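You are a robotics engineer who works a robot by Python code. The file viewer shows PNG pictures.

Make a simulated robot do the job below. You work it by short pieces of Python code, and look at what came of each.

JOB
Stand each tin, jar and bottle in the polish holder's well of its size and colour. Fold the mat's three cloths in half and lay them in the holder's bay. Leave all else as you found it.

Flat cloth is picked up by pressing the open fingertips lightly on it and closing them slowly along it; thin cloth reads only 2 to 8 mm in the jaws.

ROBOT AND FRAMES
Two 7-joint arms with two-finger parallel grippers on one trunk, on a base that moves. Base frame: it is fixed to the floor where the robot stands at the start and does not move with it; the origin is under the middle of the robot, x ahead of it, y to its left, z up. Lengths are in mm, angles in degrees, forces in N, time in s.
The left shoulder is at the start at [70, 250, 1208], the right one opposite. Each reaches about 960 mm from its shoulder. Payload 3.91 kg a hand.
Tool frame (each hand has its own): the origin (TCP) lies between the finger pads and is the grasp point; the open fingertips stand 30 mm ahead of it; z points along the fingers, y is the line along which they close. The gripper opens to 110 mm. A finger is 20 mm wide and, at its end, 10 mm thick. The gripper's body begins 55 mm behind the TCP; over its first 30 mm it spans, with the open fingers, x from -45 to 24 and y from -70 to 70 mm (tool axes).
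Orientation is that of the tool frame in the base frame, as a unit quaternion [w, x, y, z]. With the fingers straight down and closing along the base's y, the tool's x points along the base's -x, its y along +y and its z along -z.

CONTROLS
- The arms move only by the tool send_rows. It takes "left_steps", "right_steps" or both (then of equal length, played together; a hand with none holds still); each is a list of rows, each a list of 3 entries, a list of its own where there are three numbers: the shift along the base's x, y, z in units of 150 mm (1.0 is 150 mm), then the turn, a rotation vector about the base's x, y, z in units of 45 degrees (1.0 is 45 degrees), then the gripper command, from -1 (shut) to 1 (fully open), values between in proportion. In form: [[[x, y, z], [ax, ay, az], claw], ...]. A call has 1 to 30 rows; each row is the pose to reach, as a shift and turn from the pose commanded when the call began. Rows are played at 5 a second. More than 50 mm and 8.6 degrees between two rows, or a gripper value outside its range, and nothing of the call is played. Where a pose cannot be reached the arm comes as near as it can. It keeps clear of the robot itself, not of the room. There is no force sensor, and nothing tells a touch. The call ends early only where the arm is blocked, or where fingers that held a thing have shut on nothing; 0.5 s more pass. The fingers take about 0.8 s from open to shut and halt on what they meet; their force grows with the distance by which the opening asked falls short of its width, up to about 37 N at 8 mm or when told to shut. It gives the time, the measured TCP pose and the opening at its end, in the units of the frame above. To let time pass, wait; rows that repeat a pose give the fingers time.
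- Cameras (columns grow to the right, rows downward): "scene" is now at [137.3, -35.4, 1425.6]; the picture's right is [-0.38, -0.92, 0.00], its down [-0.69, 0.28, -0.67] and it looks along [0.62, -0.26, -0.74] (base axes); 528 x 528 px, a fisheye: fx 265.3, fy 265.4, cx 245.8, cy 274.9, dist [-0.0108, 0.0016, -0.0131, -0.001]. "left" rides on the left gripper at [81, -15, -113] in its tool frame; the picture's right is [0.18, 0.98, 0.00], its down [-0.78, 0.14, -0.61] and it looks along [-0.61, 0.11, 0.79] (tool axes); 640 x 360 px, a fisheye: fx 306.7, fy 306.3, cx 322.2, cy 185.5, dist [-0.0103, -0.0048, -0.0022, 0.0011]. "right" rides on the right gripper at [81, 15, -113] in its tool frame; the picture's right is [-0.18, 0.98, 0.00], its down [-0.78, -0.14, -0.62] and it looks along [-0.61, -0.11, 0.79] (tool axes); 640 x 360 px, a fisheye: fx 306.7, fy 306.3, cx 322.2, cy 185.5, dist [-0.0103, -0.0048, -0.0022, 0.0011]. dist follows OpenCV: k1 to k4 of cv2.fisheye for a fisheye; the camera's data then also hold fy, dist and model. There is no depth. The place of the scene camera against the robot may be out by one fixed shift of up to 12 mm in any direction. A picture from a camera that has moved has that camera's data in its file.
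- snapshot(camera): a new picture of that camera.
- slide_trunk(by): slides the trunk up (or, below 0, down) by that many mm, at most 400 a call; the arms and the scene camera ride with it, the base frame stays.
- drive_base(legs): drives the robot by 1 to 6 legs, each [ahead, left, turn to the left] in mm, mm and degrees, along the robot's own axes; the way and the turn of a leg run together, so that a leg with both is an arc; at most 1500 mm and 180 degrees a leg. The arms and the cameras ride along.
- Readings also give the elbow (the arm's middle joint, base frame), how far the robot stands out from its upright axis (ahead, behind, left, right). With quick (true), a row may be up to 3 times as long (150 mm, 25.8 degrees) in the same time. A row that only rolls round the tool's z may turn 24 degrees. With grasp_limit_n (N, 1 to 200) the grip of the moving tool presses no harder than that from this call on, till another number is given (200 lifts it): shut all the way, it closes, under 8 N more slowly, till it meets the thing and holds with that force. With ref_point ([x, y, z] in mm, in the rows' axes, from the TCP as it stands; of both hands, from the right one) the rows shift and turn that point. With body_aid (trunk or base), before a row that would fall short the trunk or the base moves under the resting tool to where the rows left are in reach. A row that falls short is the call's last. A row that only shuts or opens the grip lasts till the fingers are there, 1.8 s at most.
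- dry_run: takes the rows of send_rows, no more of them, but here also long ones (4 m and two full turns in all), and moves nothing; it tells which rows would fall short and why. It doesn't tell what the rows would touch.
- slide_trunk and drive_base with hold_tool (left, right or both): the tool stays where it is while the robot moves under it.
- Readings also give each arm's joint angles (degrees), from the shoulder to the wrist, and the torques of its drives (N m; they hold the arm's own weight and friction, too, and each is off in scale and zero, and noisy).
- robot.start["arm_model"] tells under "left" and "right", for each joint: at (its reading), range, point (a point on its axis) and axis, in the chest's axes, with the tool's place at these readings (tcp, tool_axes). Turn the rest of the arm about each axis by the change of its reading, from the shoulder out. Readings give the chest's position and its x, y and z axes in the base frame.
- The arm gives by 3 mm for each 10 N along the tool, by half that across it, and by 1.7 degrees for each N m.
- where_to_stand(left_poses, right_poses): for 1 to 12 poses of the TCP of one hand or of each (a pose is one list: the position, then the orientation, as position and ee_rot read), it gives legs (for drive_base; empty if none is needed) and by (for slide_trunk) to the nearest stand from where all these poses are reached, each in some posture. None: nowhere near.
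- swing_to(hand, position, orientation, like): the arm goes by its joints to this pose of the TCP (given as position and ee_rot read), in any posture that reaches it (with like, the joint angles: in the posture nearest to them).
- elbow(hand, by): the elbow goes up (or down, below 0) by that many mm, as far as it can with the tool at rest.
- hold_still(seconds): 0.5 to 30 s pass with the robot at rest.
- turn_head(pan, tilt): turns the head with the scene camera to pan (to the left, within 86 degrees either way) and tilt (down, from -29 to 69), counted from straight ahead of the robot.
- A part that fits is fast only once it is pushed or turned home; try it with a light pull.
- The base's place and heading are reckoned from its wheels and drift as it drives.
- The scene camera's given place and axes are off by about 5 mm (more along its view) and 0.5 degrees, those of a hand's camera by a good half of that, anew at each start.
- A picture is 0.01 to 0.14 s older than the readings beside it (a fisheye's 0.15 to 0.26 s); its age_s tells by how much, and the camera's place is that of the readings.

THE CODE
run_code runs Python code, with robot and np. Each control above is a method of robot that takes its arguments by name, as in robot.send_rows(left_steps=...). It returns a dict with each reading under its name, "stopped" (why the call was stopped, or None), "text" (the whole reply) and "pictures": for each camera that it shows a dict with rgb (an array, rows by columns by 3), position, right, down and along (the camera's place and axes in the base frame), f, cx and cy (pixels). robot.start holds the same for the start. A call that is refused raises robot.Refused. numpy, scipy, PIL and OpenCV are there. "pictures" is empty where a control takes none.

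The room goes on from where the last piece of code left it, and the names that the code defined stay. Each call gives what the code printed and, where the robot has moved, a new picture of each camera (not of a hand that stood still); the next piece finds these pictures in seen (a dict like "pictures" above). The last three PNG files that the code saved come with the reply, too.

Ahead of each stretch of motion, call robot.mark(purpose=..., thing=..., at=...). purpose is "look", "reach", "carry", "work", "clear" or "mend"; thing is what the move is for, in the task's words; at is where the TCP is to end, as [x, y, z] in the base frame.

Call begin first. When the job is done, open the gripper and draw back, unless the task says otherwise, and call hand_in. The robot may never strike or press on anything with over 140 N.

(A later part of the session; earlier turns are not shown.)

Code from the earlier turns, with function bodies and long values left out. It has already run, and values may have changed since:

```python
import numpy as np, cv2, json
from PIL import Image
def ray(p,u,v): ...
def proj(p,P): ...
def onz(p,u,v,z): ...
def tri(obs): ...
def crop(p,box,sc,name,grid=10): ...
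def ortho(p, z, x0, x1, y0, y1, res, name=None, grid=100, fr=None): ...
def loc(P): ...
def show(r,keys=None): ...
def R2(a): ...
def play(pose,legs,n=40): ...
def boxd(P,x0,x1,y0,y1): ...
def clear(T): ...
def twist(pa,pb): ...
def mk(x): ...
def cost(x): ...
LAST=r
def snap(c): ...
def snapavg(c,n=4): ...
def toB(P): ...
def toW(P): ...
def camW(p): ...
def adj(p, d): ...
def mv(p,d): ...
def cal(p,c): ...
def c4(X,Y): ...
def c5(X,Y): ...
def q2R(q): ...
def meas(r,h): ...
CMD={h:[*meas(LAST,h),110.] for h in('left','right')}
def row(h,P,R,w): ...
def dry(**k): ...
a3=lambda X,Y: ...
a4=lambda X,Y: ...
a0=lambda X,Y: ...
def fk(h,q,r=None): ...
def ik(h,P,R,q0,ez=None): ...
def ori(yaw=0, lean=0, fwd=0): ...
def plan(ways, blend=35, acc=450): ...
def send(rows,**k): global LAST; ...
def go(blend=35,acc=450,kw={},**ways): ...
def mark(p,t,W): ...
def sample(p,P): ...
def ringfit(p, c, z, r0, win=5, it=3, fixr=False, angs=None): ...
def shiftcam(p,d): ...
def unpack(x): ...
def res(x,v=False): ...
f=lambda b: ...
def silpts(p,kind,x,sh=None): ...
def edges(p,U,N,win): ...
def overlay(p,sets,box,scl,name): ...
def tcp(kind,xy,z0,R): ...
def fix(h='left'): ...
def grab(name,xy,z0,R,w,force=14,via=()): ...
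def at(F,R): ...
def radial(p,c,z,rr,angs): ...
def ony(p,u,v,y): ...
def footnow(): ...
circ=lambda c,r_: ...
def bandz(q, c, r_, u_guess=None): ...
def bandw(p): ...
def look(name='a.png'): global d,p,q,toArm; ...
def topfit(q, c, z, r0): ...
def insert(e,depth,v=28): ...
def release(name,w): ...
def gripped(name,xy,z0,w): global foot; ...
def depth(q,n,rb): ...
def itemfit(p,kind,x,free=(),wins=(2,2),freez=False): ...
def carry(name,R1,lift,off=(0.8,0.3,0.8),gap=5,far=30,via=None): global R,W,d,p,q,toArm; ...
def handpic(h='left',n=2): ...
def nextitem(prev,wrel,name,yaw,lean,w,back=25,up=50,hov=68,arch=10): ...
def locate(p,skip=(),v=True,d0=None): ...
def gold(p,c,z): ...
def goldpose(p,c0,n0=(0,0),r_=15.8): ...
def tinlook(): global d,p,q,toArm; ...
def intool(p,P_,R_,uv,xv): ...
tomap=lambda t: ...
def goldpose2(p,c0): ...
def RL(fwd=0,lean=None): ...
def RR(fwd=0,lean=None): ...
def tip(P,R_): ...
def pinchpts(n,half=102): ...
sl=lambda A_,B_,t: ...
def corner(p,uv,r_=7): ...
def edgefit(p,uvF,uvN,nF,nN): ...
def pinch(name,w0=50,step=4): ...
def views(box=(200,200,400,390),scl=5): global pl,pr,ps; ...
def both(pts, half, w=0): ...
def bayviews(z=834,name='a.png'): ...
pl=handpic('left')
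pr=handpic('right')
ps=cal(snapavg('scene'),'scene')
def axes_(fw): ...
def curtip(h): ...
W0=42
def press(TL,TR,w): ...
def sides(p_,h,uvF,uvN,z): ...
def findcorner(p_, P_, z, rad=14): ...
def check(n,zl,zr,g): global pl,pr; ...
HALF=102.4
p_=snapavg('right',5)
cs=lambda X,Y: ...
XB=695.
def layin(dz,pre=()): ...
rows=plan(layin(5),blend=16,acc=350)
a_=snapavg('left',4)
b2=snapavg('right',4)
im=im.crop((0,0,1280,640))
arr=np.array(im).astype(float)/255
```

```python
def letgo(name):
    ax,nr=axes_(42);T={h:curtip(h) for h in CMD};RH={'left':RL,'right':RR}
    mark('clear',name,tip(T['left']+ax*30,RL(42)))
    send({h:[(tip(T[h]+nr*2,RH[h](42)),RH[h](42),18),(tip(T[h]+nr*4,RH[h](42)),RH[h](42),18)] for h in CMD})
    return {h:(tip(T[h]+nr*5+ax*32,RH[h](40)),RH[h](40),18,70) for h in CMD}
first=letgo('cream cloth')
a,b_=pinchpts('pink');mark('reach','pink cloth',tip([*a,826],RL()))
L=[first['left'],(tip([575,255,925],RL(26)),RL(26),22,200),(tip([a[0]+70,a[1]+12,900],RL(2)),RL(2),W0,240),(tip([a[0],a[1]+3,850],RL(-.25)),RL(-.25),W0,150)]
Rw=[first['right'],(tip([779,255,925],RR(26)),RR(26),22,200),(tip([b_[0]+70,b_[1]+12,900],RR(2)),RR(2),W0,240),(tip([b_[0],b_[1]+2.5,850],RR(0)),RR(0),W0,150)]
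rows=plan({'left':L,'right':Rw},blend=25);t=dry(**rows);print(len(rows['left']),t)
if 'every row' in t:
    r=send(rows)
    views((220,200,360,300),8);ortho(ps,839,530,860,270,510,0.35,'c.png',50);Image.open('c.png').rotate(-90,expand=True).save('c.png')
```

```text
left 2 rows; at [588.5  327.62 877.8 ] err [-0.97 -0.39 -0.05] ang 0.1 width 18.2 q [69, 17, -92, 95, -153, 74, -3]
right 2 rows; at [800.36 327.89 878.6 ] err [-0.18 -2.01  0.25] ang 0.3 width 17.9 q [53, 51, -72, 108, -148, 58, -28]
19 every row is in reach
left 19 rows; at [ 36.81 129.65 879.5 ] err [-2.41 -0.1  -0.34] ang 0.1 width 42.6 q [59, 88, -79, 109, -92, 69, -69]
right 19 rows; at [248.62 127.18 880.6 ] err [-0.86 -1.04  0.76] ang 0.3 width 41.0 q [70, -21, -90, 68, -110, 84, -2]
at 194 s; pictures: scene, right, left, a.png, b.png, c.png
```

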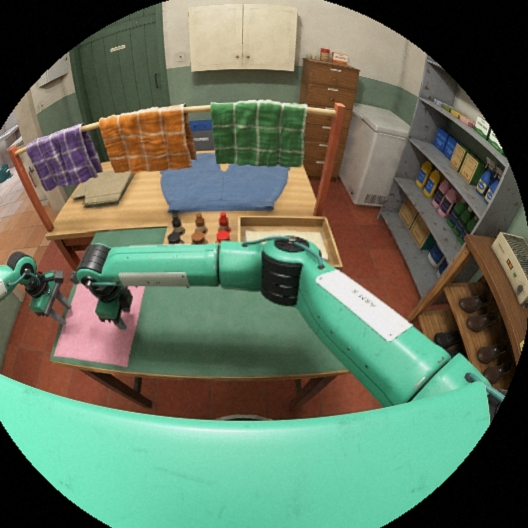

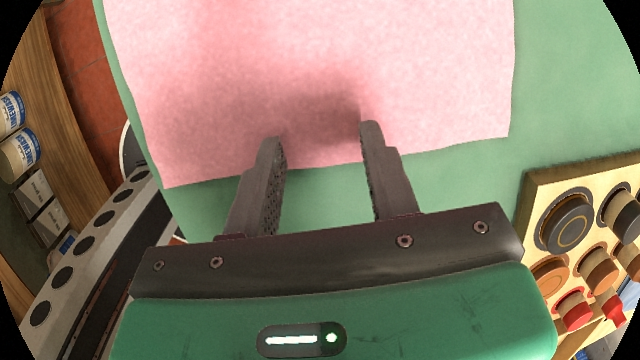

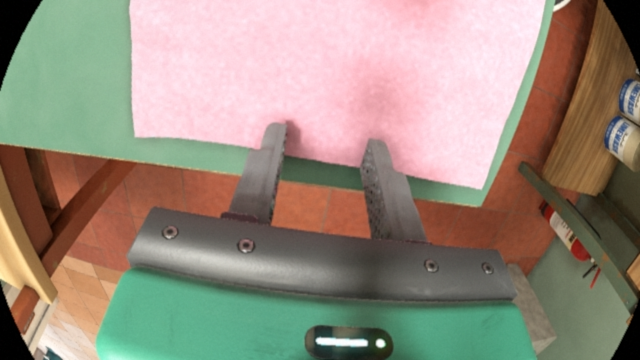

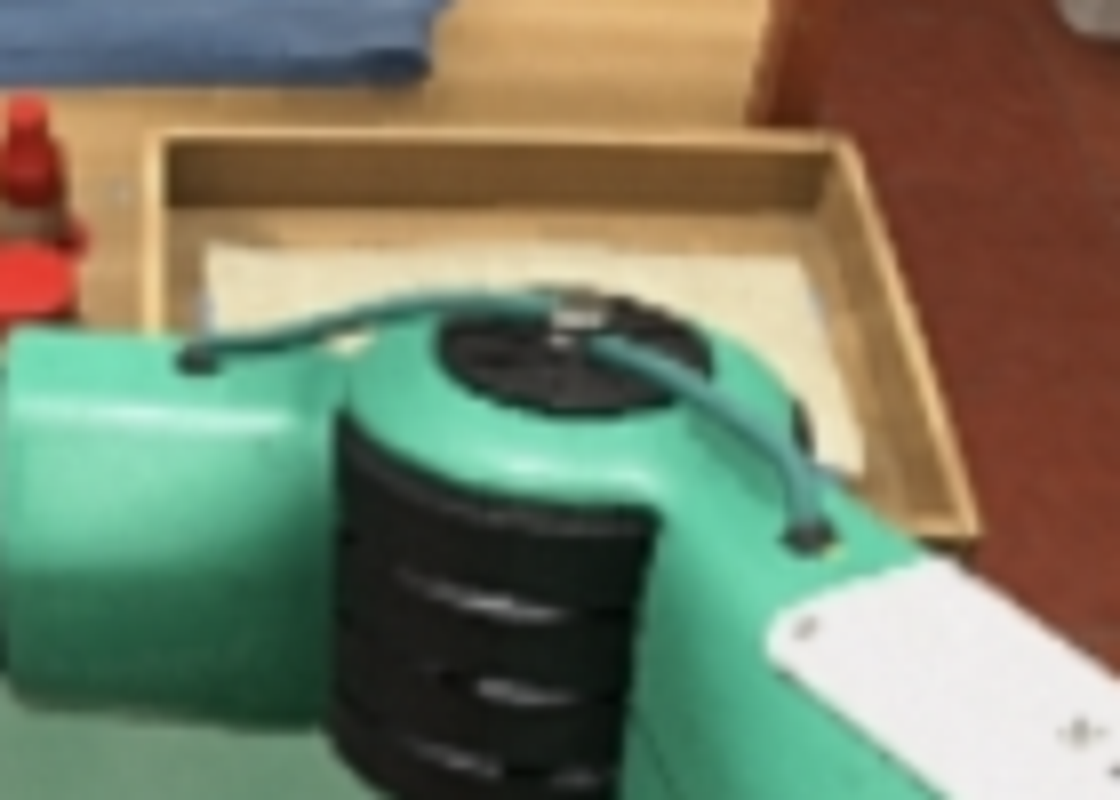

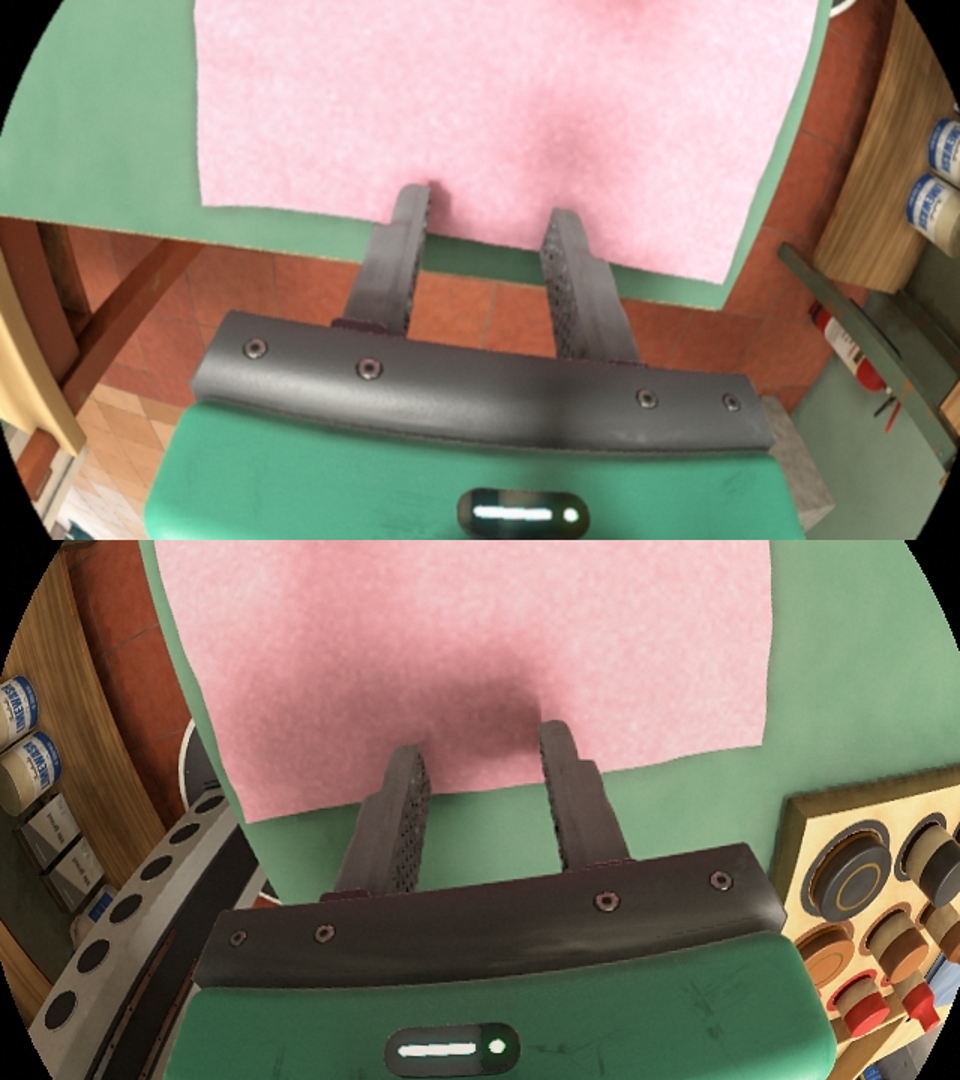

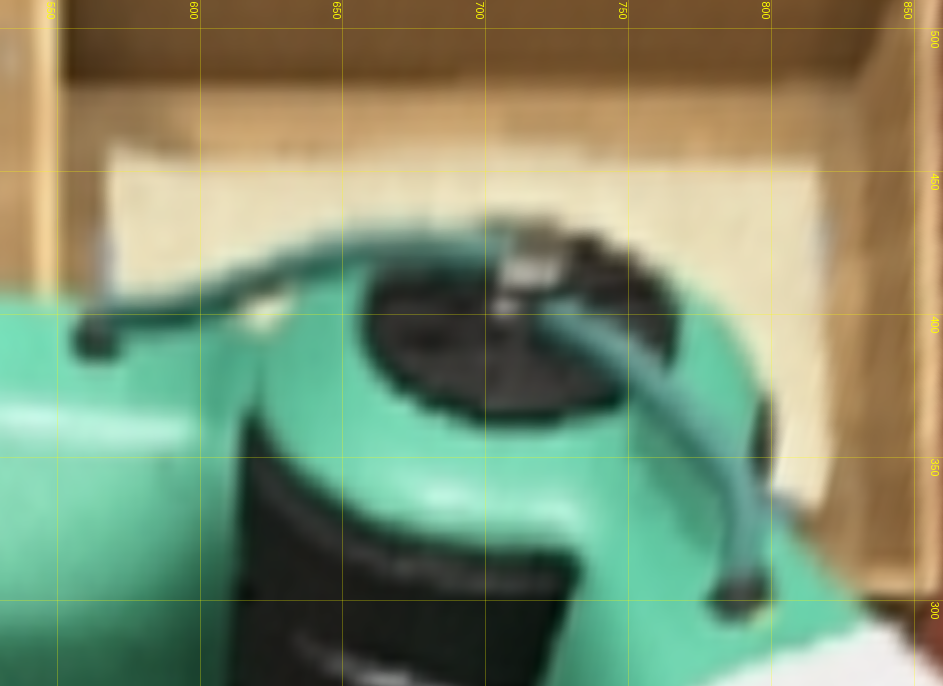

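```python
mL=edgefit(pl,(135,136.5),(482,189.5),'pinkFL','pinkNL');mR=edgefit(pr,(508,136),(164,188.5),'pinkFR','pinkNR')
for h,p_ in(('left',pl),('right',pr)):
    P_,R_=meas(LAST,h);print(h,'tip',P_+R_.apply([0,0,30]),'cmd',curtip(h),np.degrees(np.arcsin(R_.apply([0,1,0])[2])))
print(dry(left=[(tip([43,130,823],RL(-.25)),RL(-.25),42)],right=[(tip([247,128,823],RR(0)),RR(0),42)]))
```

```text
[134.32 136.62] [480.98 189.15] z for 250: 826.8 F [ 19.12 256.09 826.78] N [ 17.74   6.09 826.78] mid [ 18.43 131.09 826.78] map mid [ 19.13 126.72 825.02] 249.9
[507.14 136.23] [164.  188.5] z for 250: 825.1 F [269.23 252.61 825.12] N [269.07   2.61 825.12] mid [269.15 127.61 825.12] map mid [269.56 125.61 825.02] 250.3
left tip [ 39.95 129.49 849.67] cmd [ 42.35 129.62 850.  ] 0.3096675222177852
right tip [245.6  127.29 850.75] cmd [246.35 128.21 850.  ] 0.20867186801347135
every row is in reach
at 194 s; pictures: scene
```

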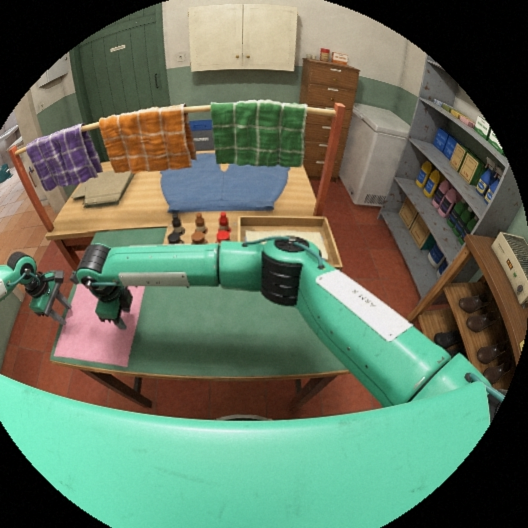

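```python
TL,TR=np.array([42.8,131.1,823.0]),np.array([247.0,128.7,822.3])
r=press(TL,TR,W0)
c0=check('pink',826.3,825.3,0)
```

```text
left 5 rows; at [ 36.66 130.54 856.8 ] err [-3.01 -0.69  3.96] ang 0.3 width 42.2 q [57, 86, -80, 107, -94, 66, -69]
right 5 rows; at [249.62 127.24 855.7 ] err [-0.51 -1.46  3.56] ang 0.2 width 40.7 q [68, -22, -92, 66, -111, 81, -2]
left tip [ 39.72 130.56 826.96] far [ 17.97 256.02 826.3 ] near [ 18.13   6.27 826.3 ] lengths 125.5 124.3 tilt -0.02
right tip [246.55 127.35 825.86] far [268.86 250.95 825.3 ] near [268.19  -0.68 825.3 ] lengths 123.6 128.0 tilt 0.20
at 195 s; pictures: scene, right, left
```

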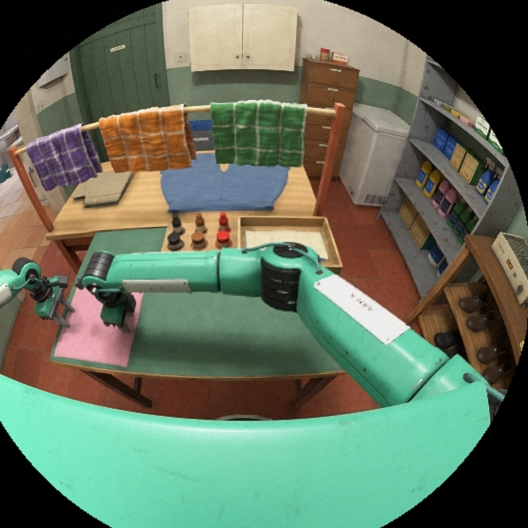

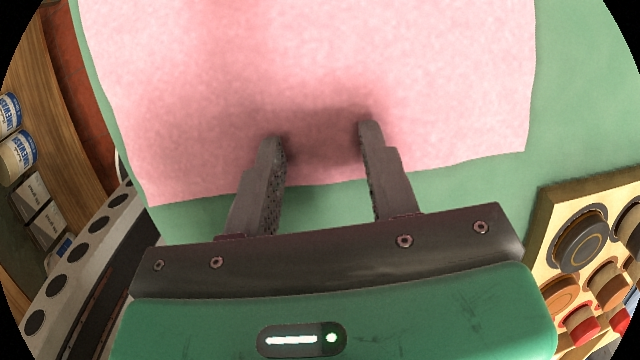

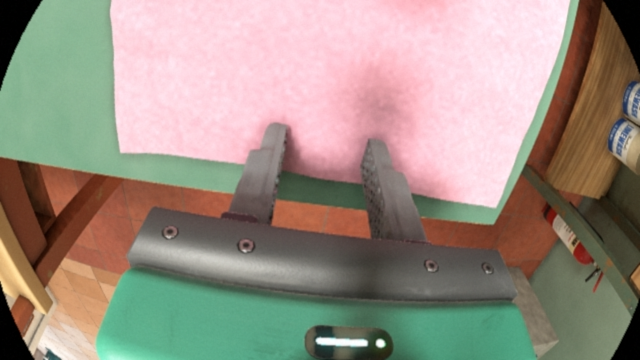

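```python
mark('work','pink cloth',CMD['left'][0])
dz={'left':np.array([0,0,0.6]),'right':np.array([0,0,0.3])}
r=send({h:[(CMD[h][0]+dz[h],CMD[h][1],w) for w in(37,32,27,22)] for h in('left','right')})
c1=check('pink',826.3,825.3,8)
for i in(0,1):print('moved far %.1f near %.1f'%(c0[i][0][1]-c1[i][0][1],c1[i][1][1]-c0[i][1][1]))
```

```text
left 4 rows; at [ 37.43 131.99 856.5 ] err [-2.24  0.76  3.06] ang 0.5 width 22.0 q [57, 86, -80, 107, -94, 66, -69]
right 4 rows; at [249.33 127.2  855.5 ] err [-0.81 -1.5   3.06] ang 0.3 width 21.3 q [68, -22, -92, 66, -111, 82, -2]
left tip [ 40.49 132.07 826.66] far [ 17.98 247.95 826.3 ] near [ 16.9   11.44 826.3 ] lengths 115.9 120.6 tilt -0.13
right tip [246.27 127.07 825.66] far [268.74 246.62 825.3 ] near [269.2  -2.1 825.3] lengths 119.6 129.2 tilt -0.26
moved far 8.1 near 5.2
moved far 4.3 near -1.4
at 197 s; pictures: scene, right, left
```

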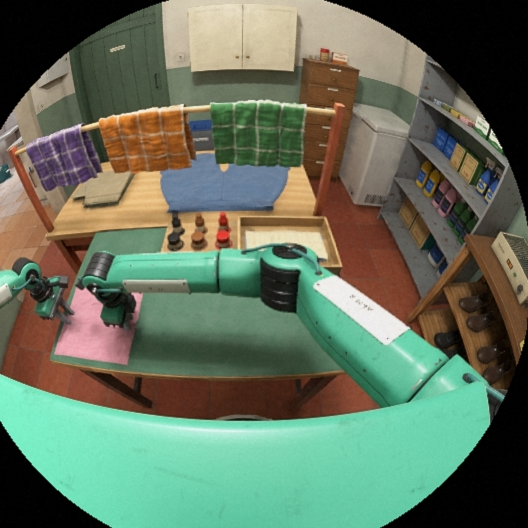

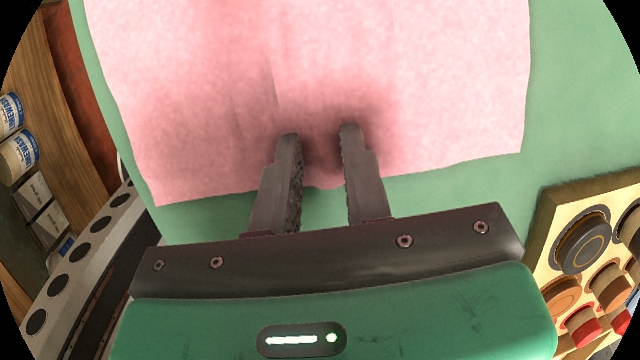

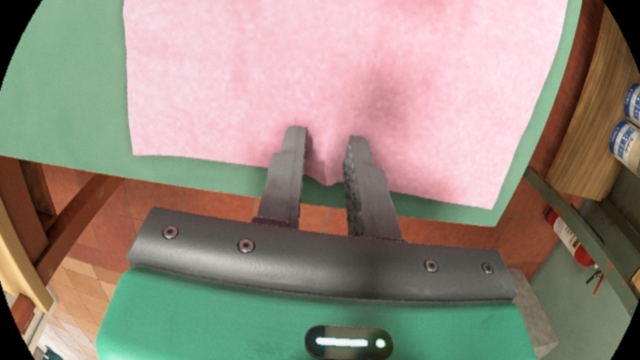

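```python
F_,N_=sides(pr,'right',(521,151),(155.5,205.5),825.3)
crop(pr,(120,170,200,240),8,'a.png',10)
lf,ln=F_[1]-curtip('right')[1],curtip('right')[1]-N_[1]
assert abs(lf-ln)<9
r=send({h:[(CMD[h][0]+[0,0,-.1],CMD[h][1],w) for w in(17,13)]+[(CMD[h][0]+[0,0,-.1],CMD[h][1],0)]*2 for h in('left','right')})
c2=check('pink',826.3,825.3,17)
Image.fromarray(np.vstack([pl['rgb'][:250,80:560],pr['rgb'][:250,80:560]])).resize((1056,1100),Image.BICUBIC).save('b.png')
```

```text
right tip [246.27 127.07 825.66] far [268.74 246.62 825.3 ] near [269.5    6.89 825.3 ] lengths 119.6 120.2 tilt -0.26
left 4 rows; at [ 37.68 131.72 856.5 ] err [-1.99  0.49  3.16] ang 0.3 width 2.3 q [57, 86, -80, 107, -93, 67, -69]
right 4 rows; at [249.11 127.26 855.9 ] err [-1.02 -1.44  3.56] ang 0.3 width 2.3 q [68, -22, -92, 66, -111, 82, -3]
left tip [ 40.75 131.63 826.66] far [ 18.63 241.82 826.3 ] near [ 16.68  20.22 826.3 ] lengths 110.2 111.4 tilt 0.22
right tip [246.1  127.31 826.05] far [268.61 238.13 825.3 ] near [269.54  15.45 825.3 ] lengths 110.8 111.9 tilt 0.10
at 199 s; pictures: scene, right, left, a.png, b.png
```

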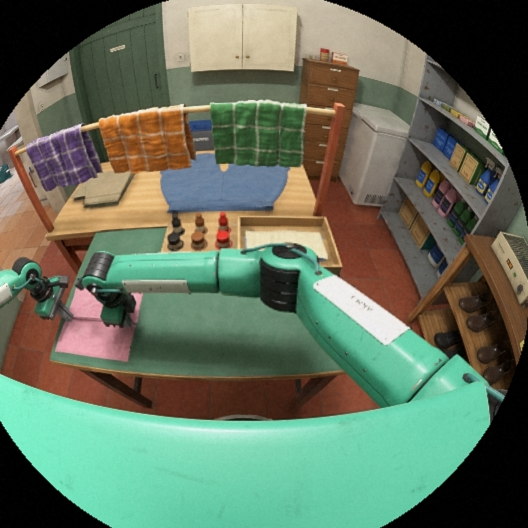

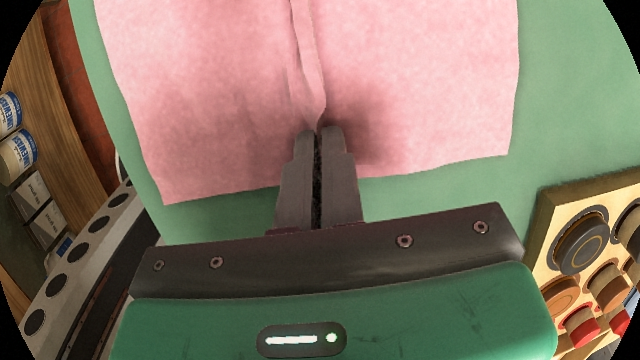

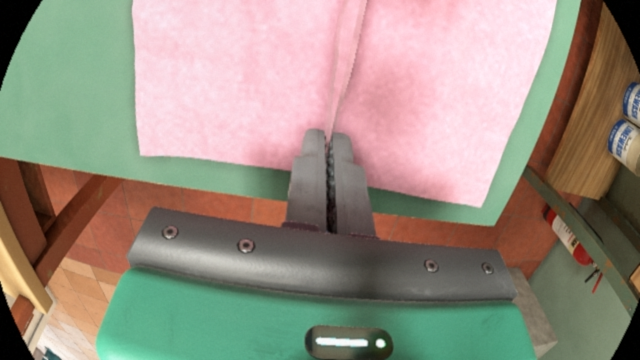

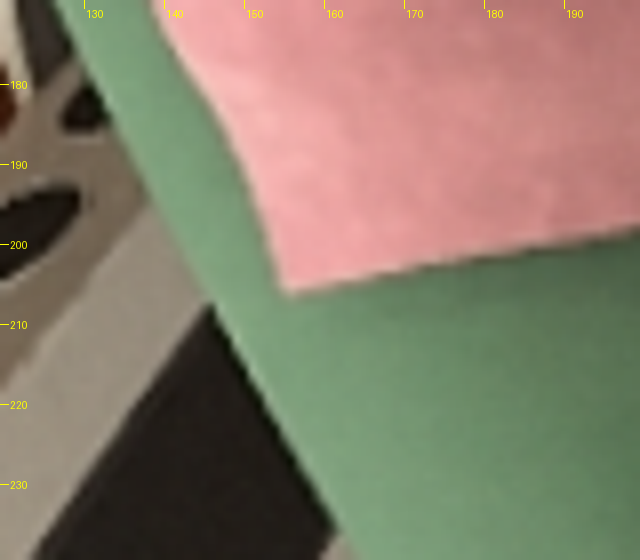

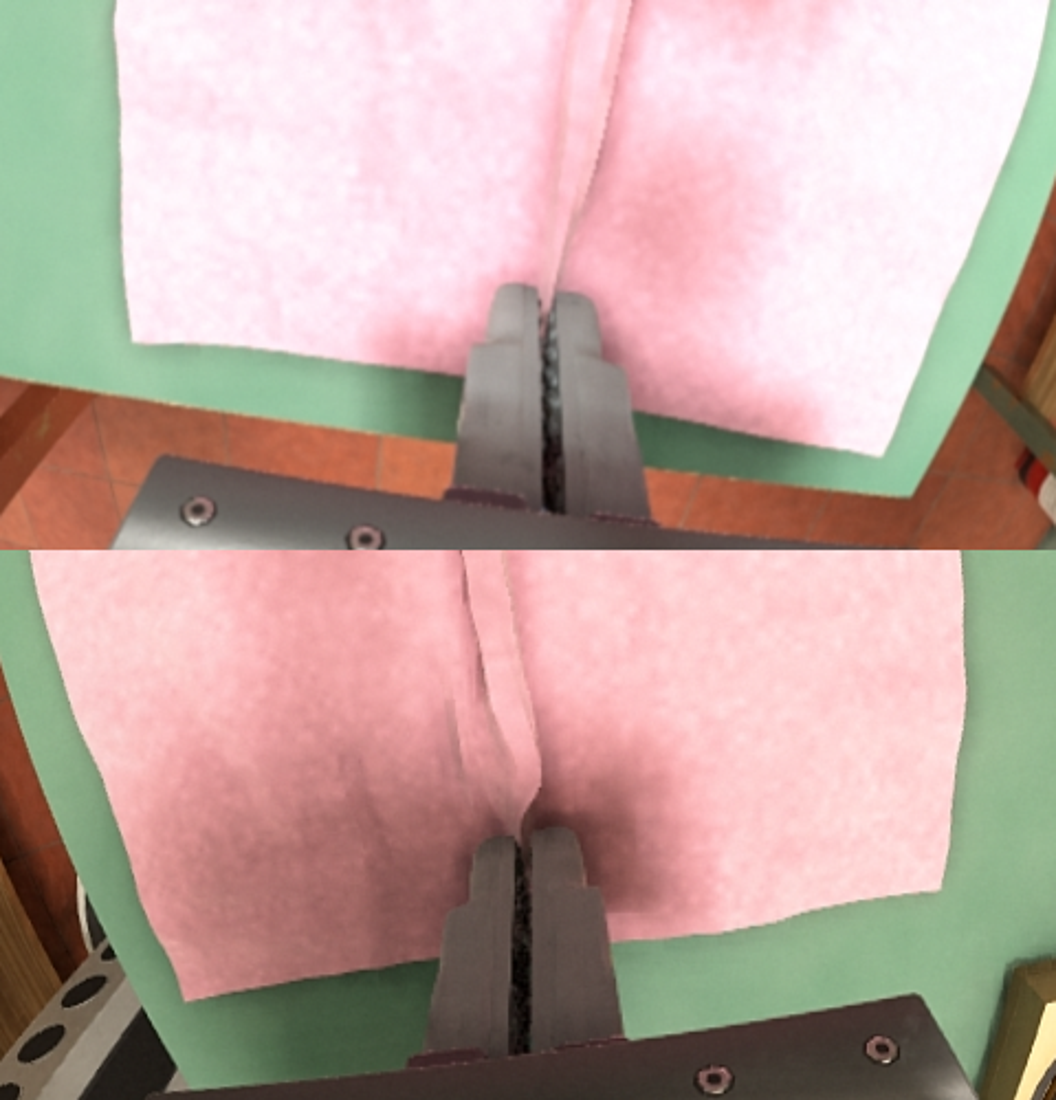

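```python
HALF=102.4;XC=144.9
mark('work','pink cloth',tip([591,215,1008],RL(16)))
rows=plan(both([(XC+3,129,900,0,80),(XC+22,130,965,2,120),(600,170,1008,12,230),(692,215,1010,16,170)],HALF),blend=30,acc=350);t=dry(**rows);print(len(rows['left']),t)
if 'every row' in t:
    r=send(rows)
    views((200,170,400,330),5.5);bayviews(839,name='c.png')
```

```text
23 every row is in reach
left 23 rows; at [ 585.44  206.56 1038.9 ] err [-1.03 -0.22  0.22] ang 0.2 width 2.3 q [83, 18, -80, 110, -110, 94, -1]
right 23 rows; at [ 797.25  207.12 1039.4 ] err [-0.29 -1.55  0.22] ang 0.3 width 2.3 q [76, 58, -71, 123, -104, 87, -28]
at 205 s; pictures: scene, right, left, a.png, b.png, c.png
```

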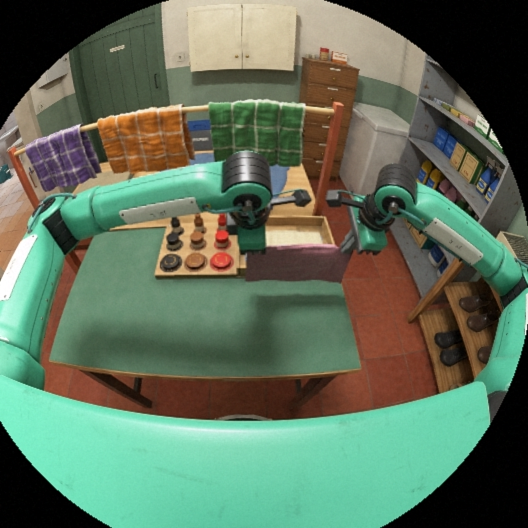

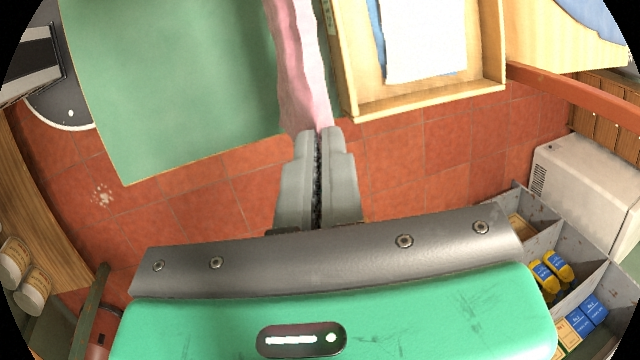

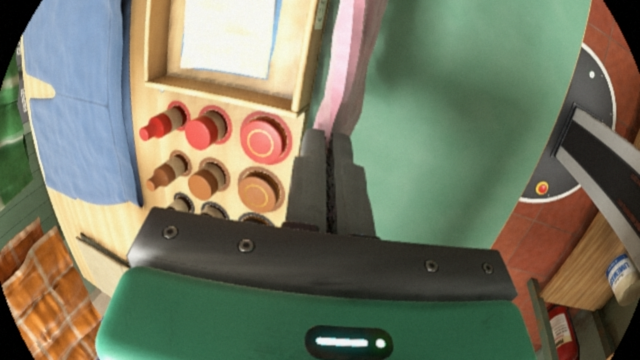

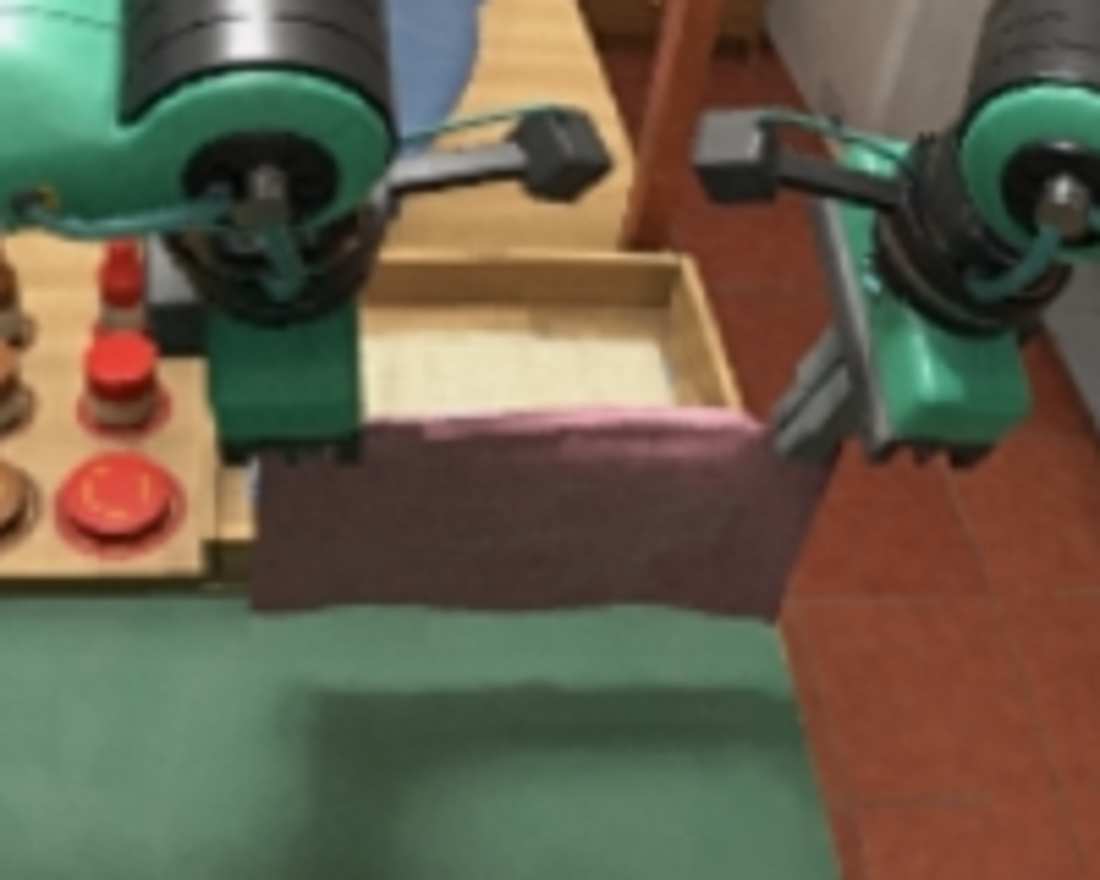

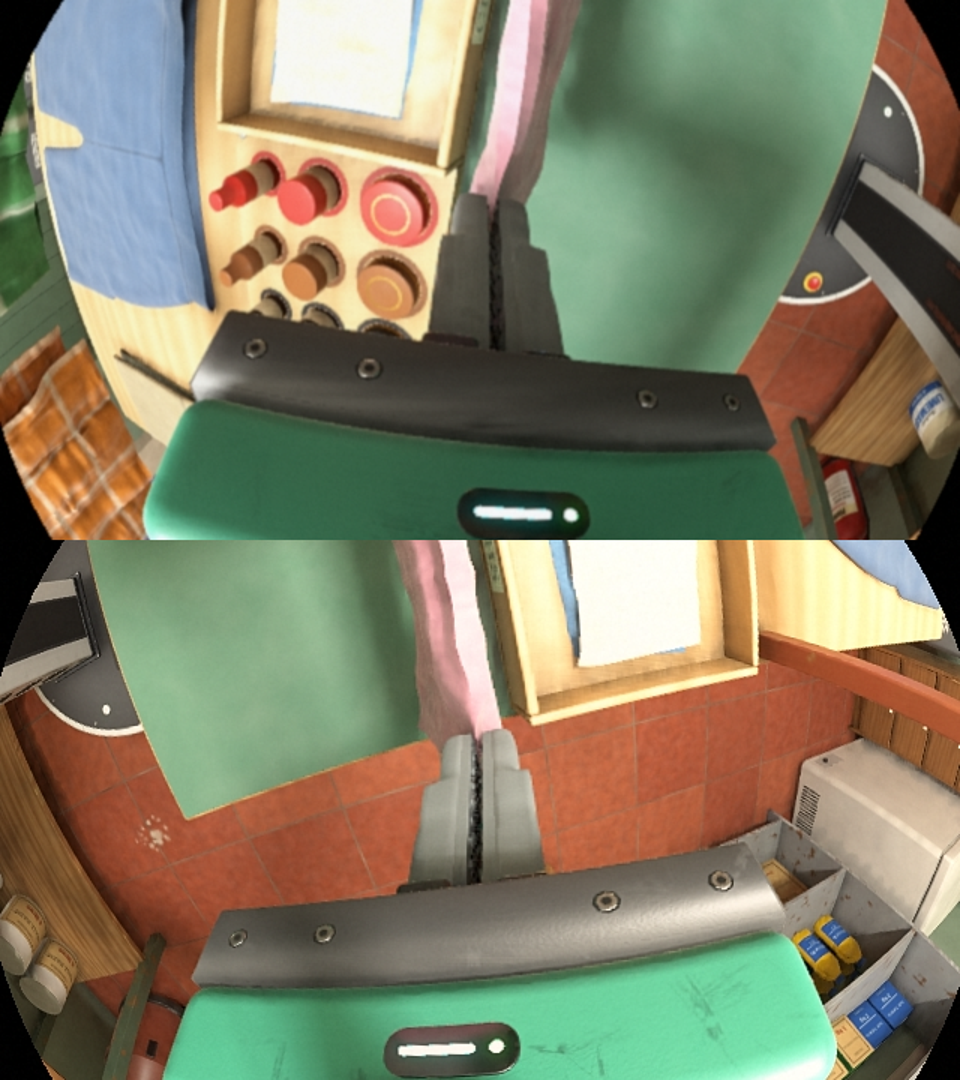

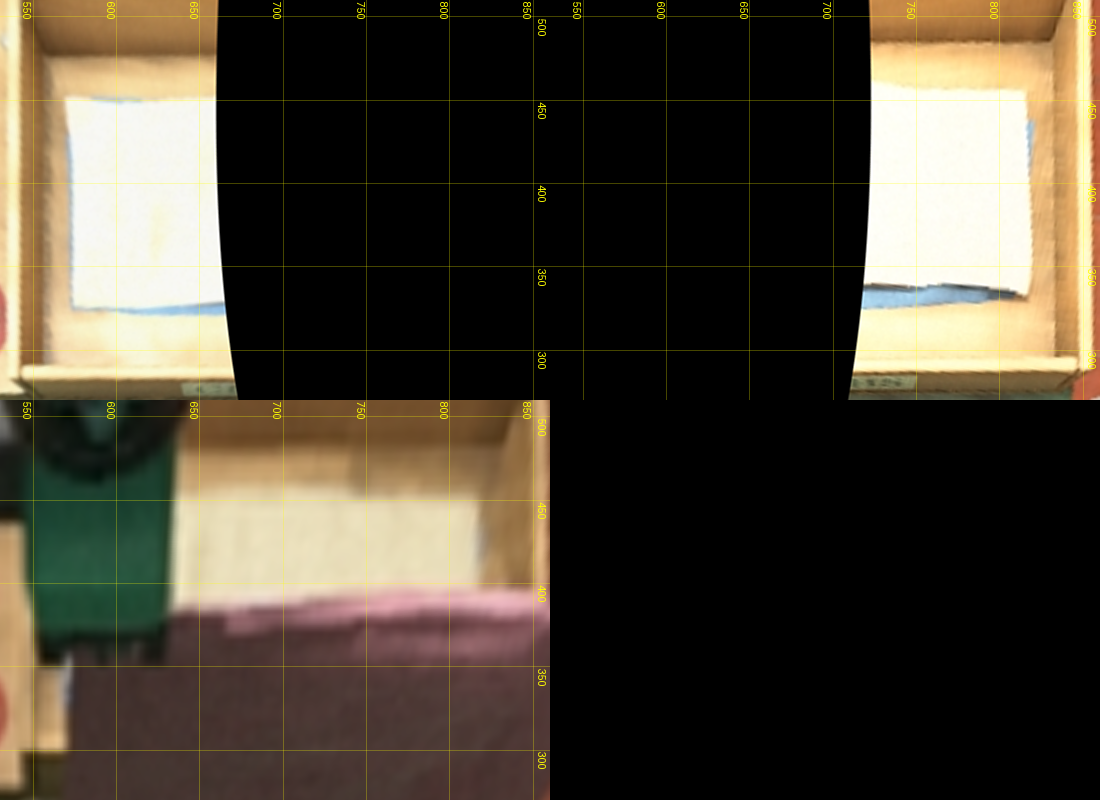

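```python
XB=695.;dz=9
rows=plan(both([(XB,402,999+dz,26,170),(XB,477,969+dz,28,110),(XB,456,940+dz,30,70),(XB,428,919+dz,32,70),(XB,352,854+dz,40,75),(XB,343,848+dz,42,50)],HALF),blend=16,acc=350);print(len(rows['left']))
mark('carry','pink cloth',rows['left'][-1][0])
r=send(rows)
views((200,170,400,330),5.5);bayviews(844,name='c.png')
```

```text
24
left 24 rows; at [589.31 322.79 878.8 ] err [-0.16 -0.25 -0.37] ang 0.3 width 2.3 q [71, 17, -94, 96, -152, 73, 0]
right 24 rows; at [799.77 322.93 880.1 ] err [-0.77 -2.01  0.43] ang 0.2 width 2.3 q [58, 52, -78, 109, -148, 57, -24]
at 210 s; pictures: scene, right, left, a.png, b.png, c.png
```

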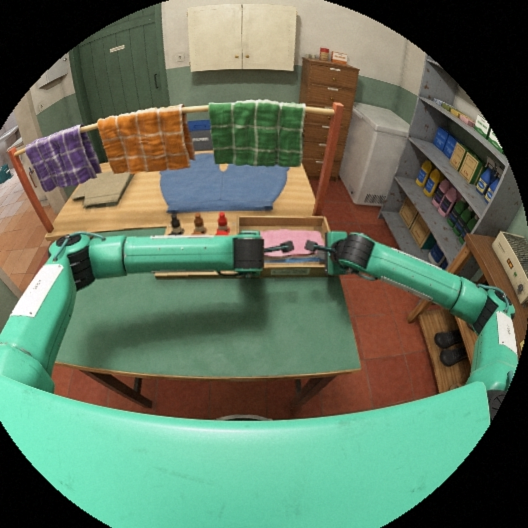

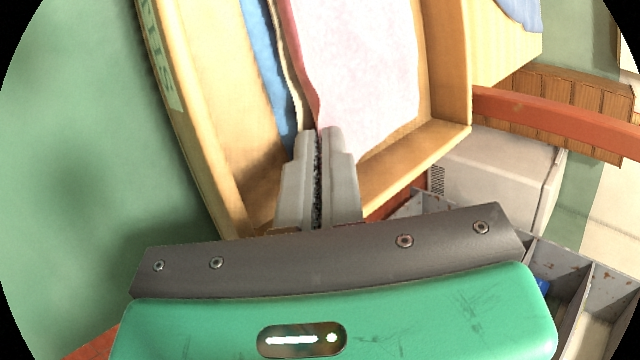

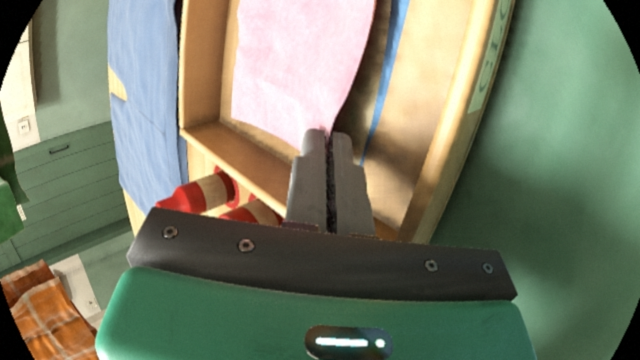

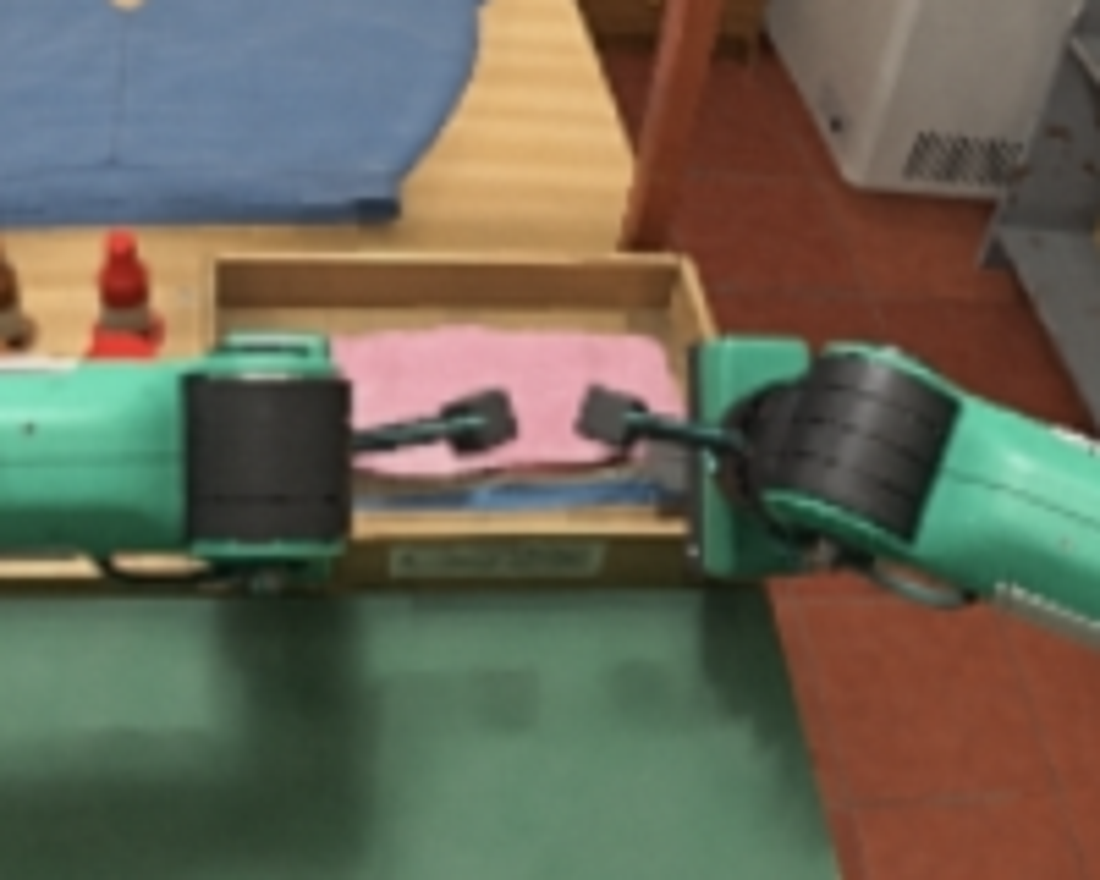

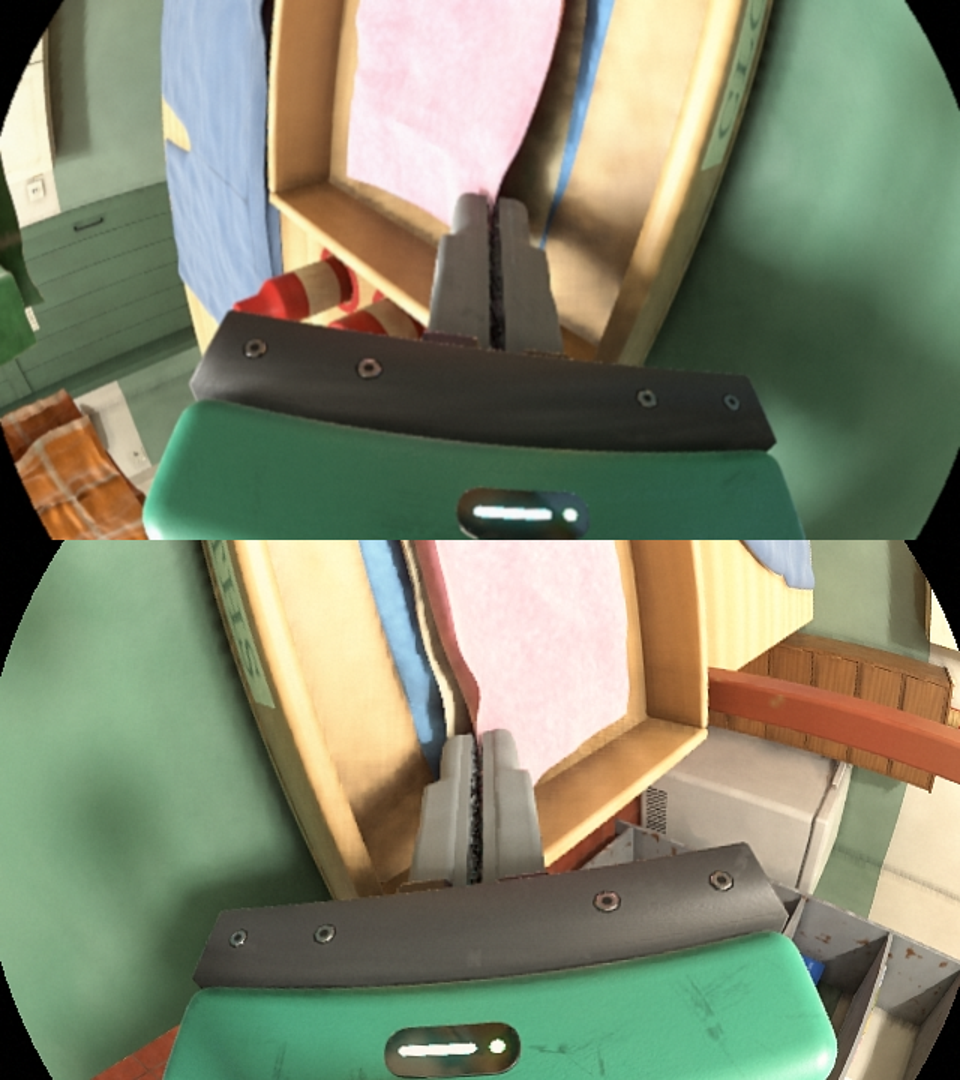

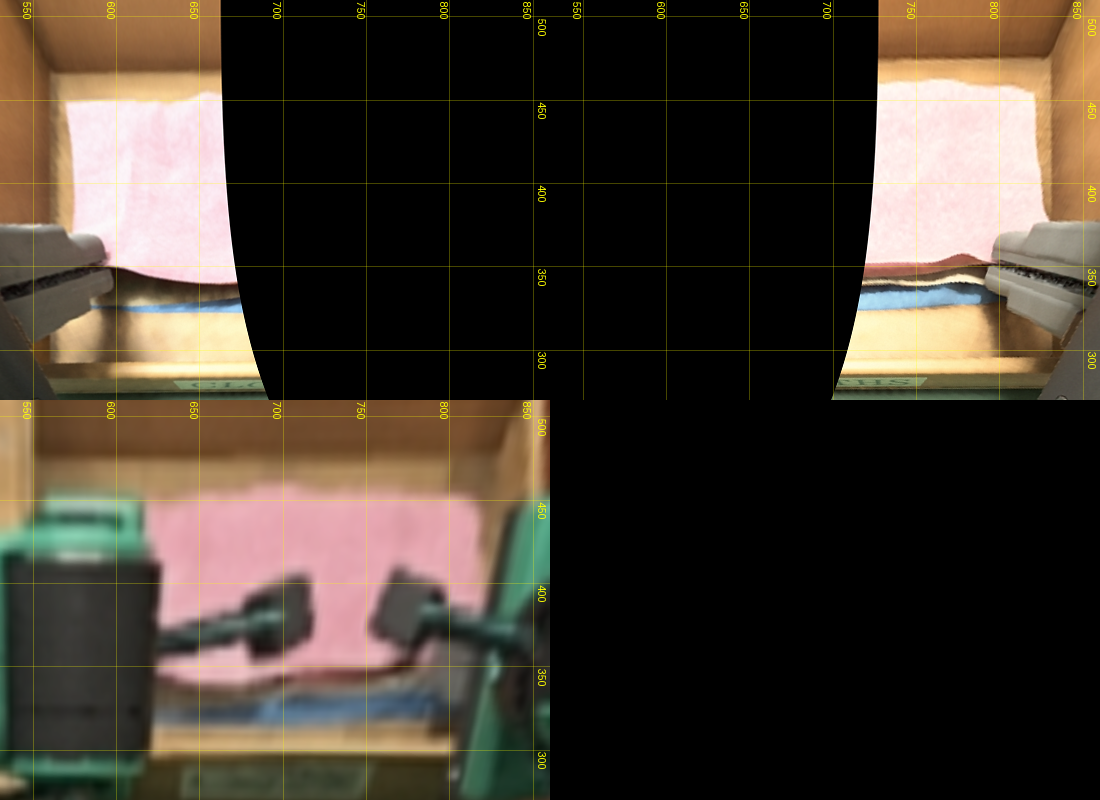

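```python
print(curtip('left'), curtip('right'))
print(CMD)
```

```text
[592.6 343.  857. ] [797.4 344.9 857.5]
{'left': [array([589.46, 323.04, 879.17]), Rotation.from_matrix(array([[ 0.99, -0.  ,  0.1 ],
                            [-0.07, -0.74,  0.67],
                            [ 0.08, -0.67, -0.74]])), np.float64(0.0)], 'right': [array([800.54, 324.94, 879.67]), Rotation.from_matrix(array([[-0.99, -0.  , -0.1 ],
                            [-0.07,  0.74,  0.67],
                            [ 0.08,  0.67, -0.74]])), np.float64(0.0)]}
at 210 s; pictures: none, as the robot has not moved
```

```python
ax,nr=axes_(42);T={h:curtip(h) for h in CMD};RH={'left':RL,'right':RR}
print(ax,nr)
f0={h:(tip(T[h]+nr*5+ax*32,RH[h](40)),RH[h](40),18,70) for h in CMD}
print({h:T[h]+nr*5+ax*32 for h in T})
wl=[(tip([575,255,925],RL(26)),RL(26),40,200),(tip([450,130,1000],RL(10)),RL(10),110,200)]
wr=[(tip([815,255,925],RR(26)),RR(26),40,200),(tip([900,130,1000],RR(10)),RR(10),110,200)]
p=plan({'left':[f0['left']]+wl,'right':[f0['right']]+wr},25)
print(len(p['left']))
print(dry(**p))
views((180,150,400,370),4)
```

```text
[ 0.   -0.67  0.74] [0.   0.74 0.67]
{'left': array([592.6 , 325.3 , 884.13]), 'right': array([797.4 , 327.2 , 884.63])}
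11
every row is in reach
at 210 s; pictures: scene, a.png, b.png
```

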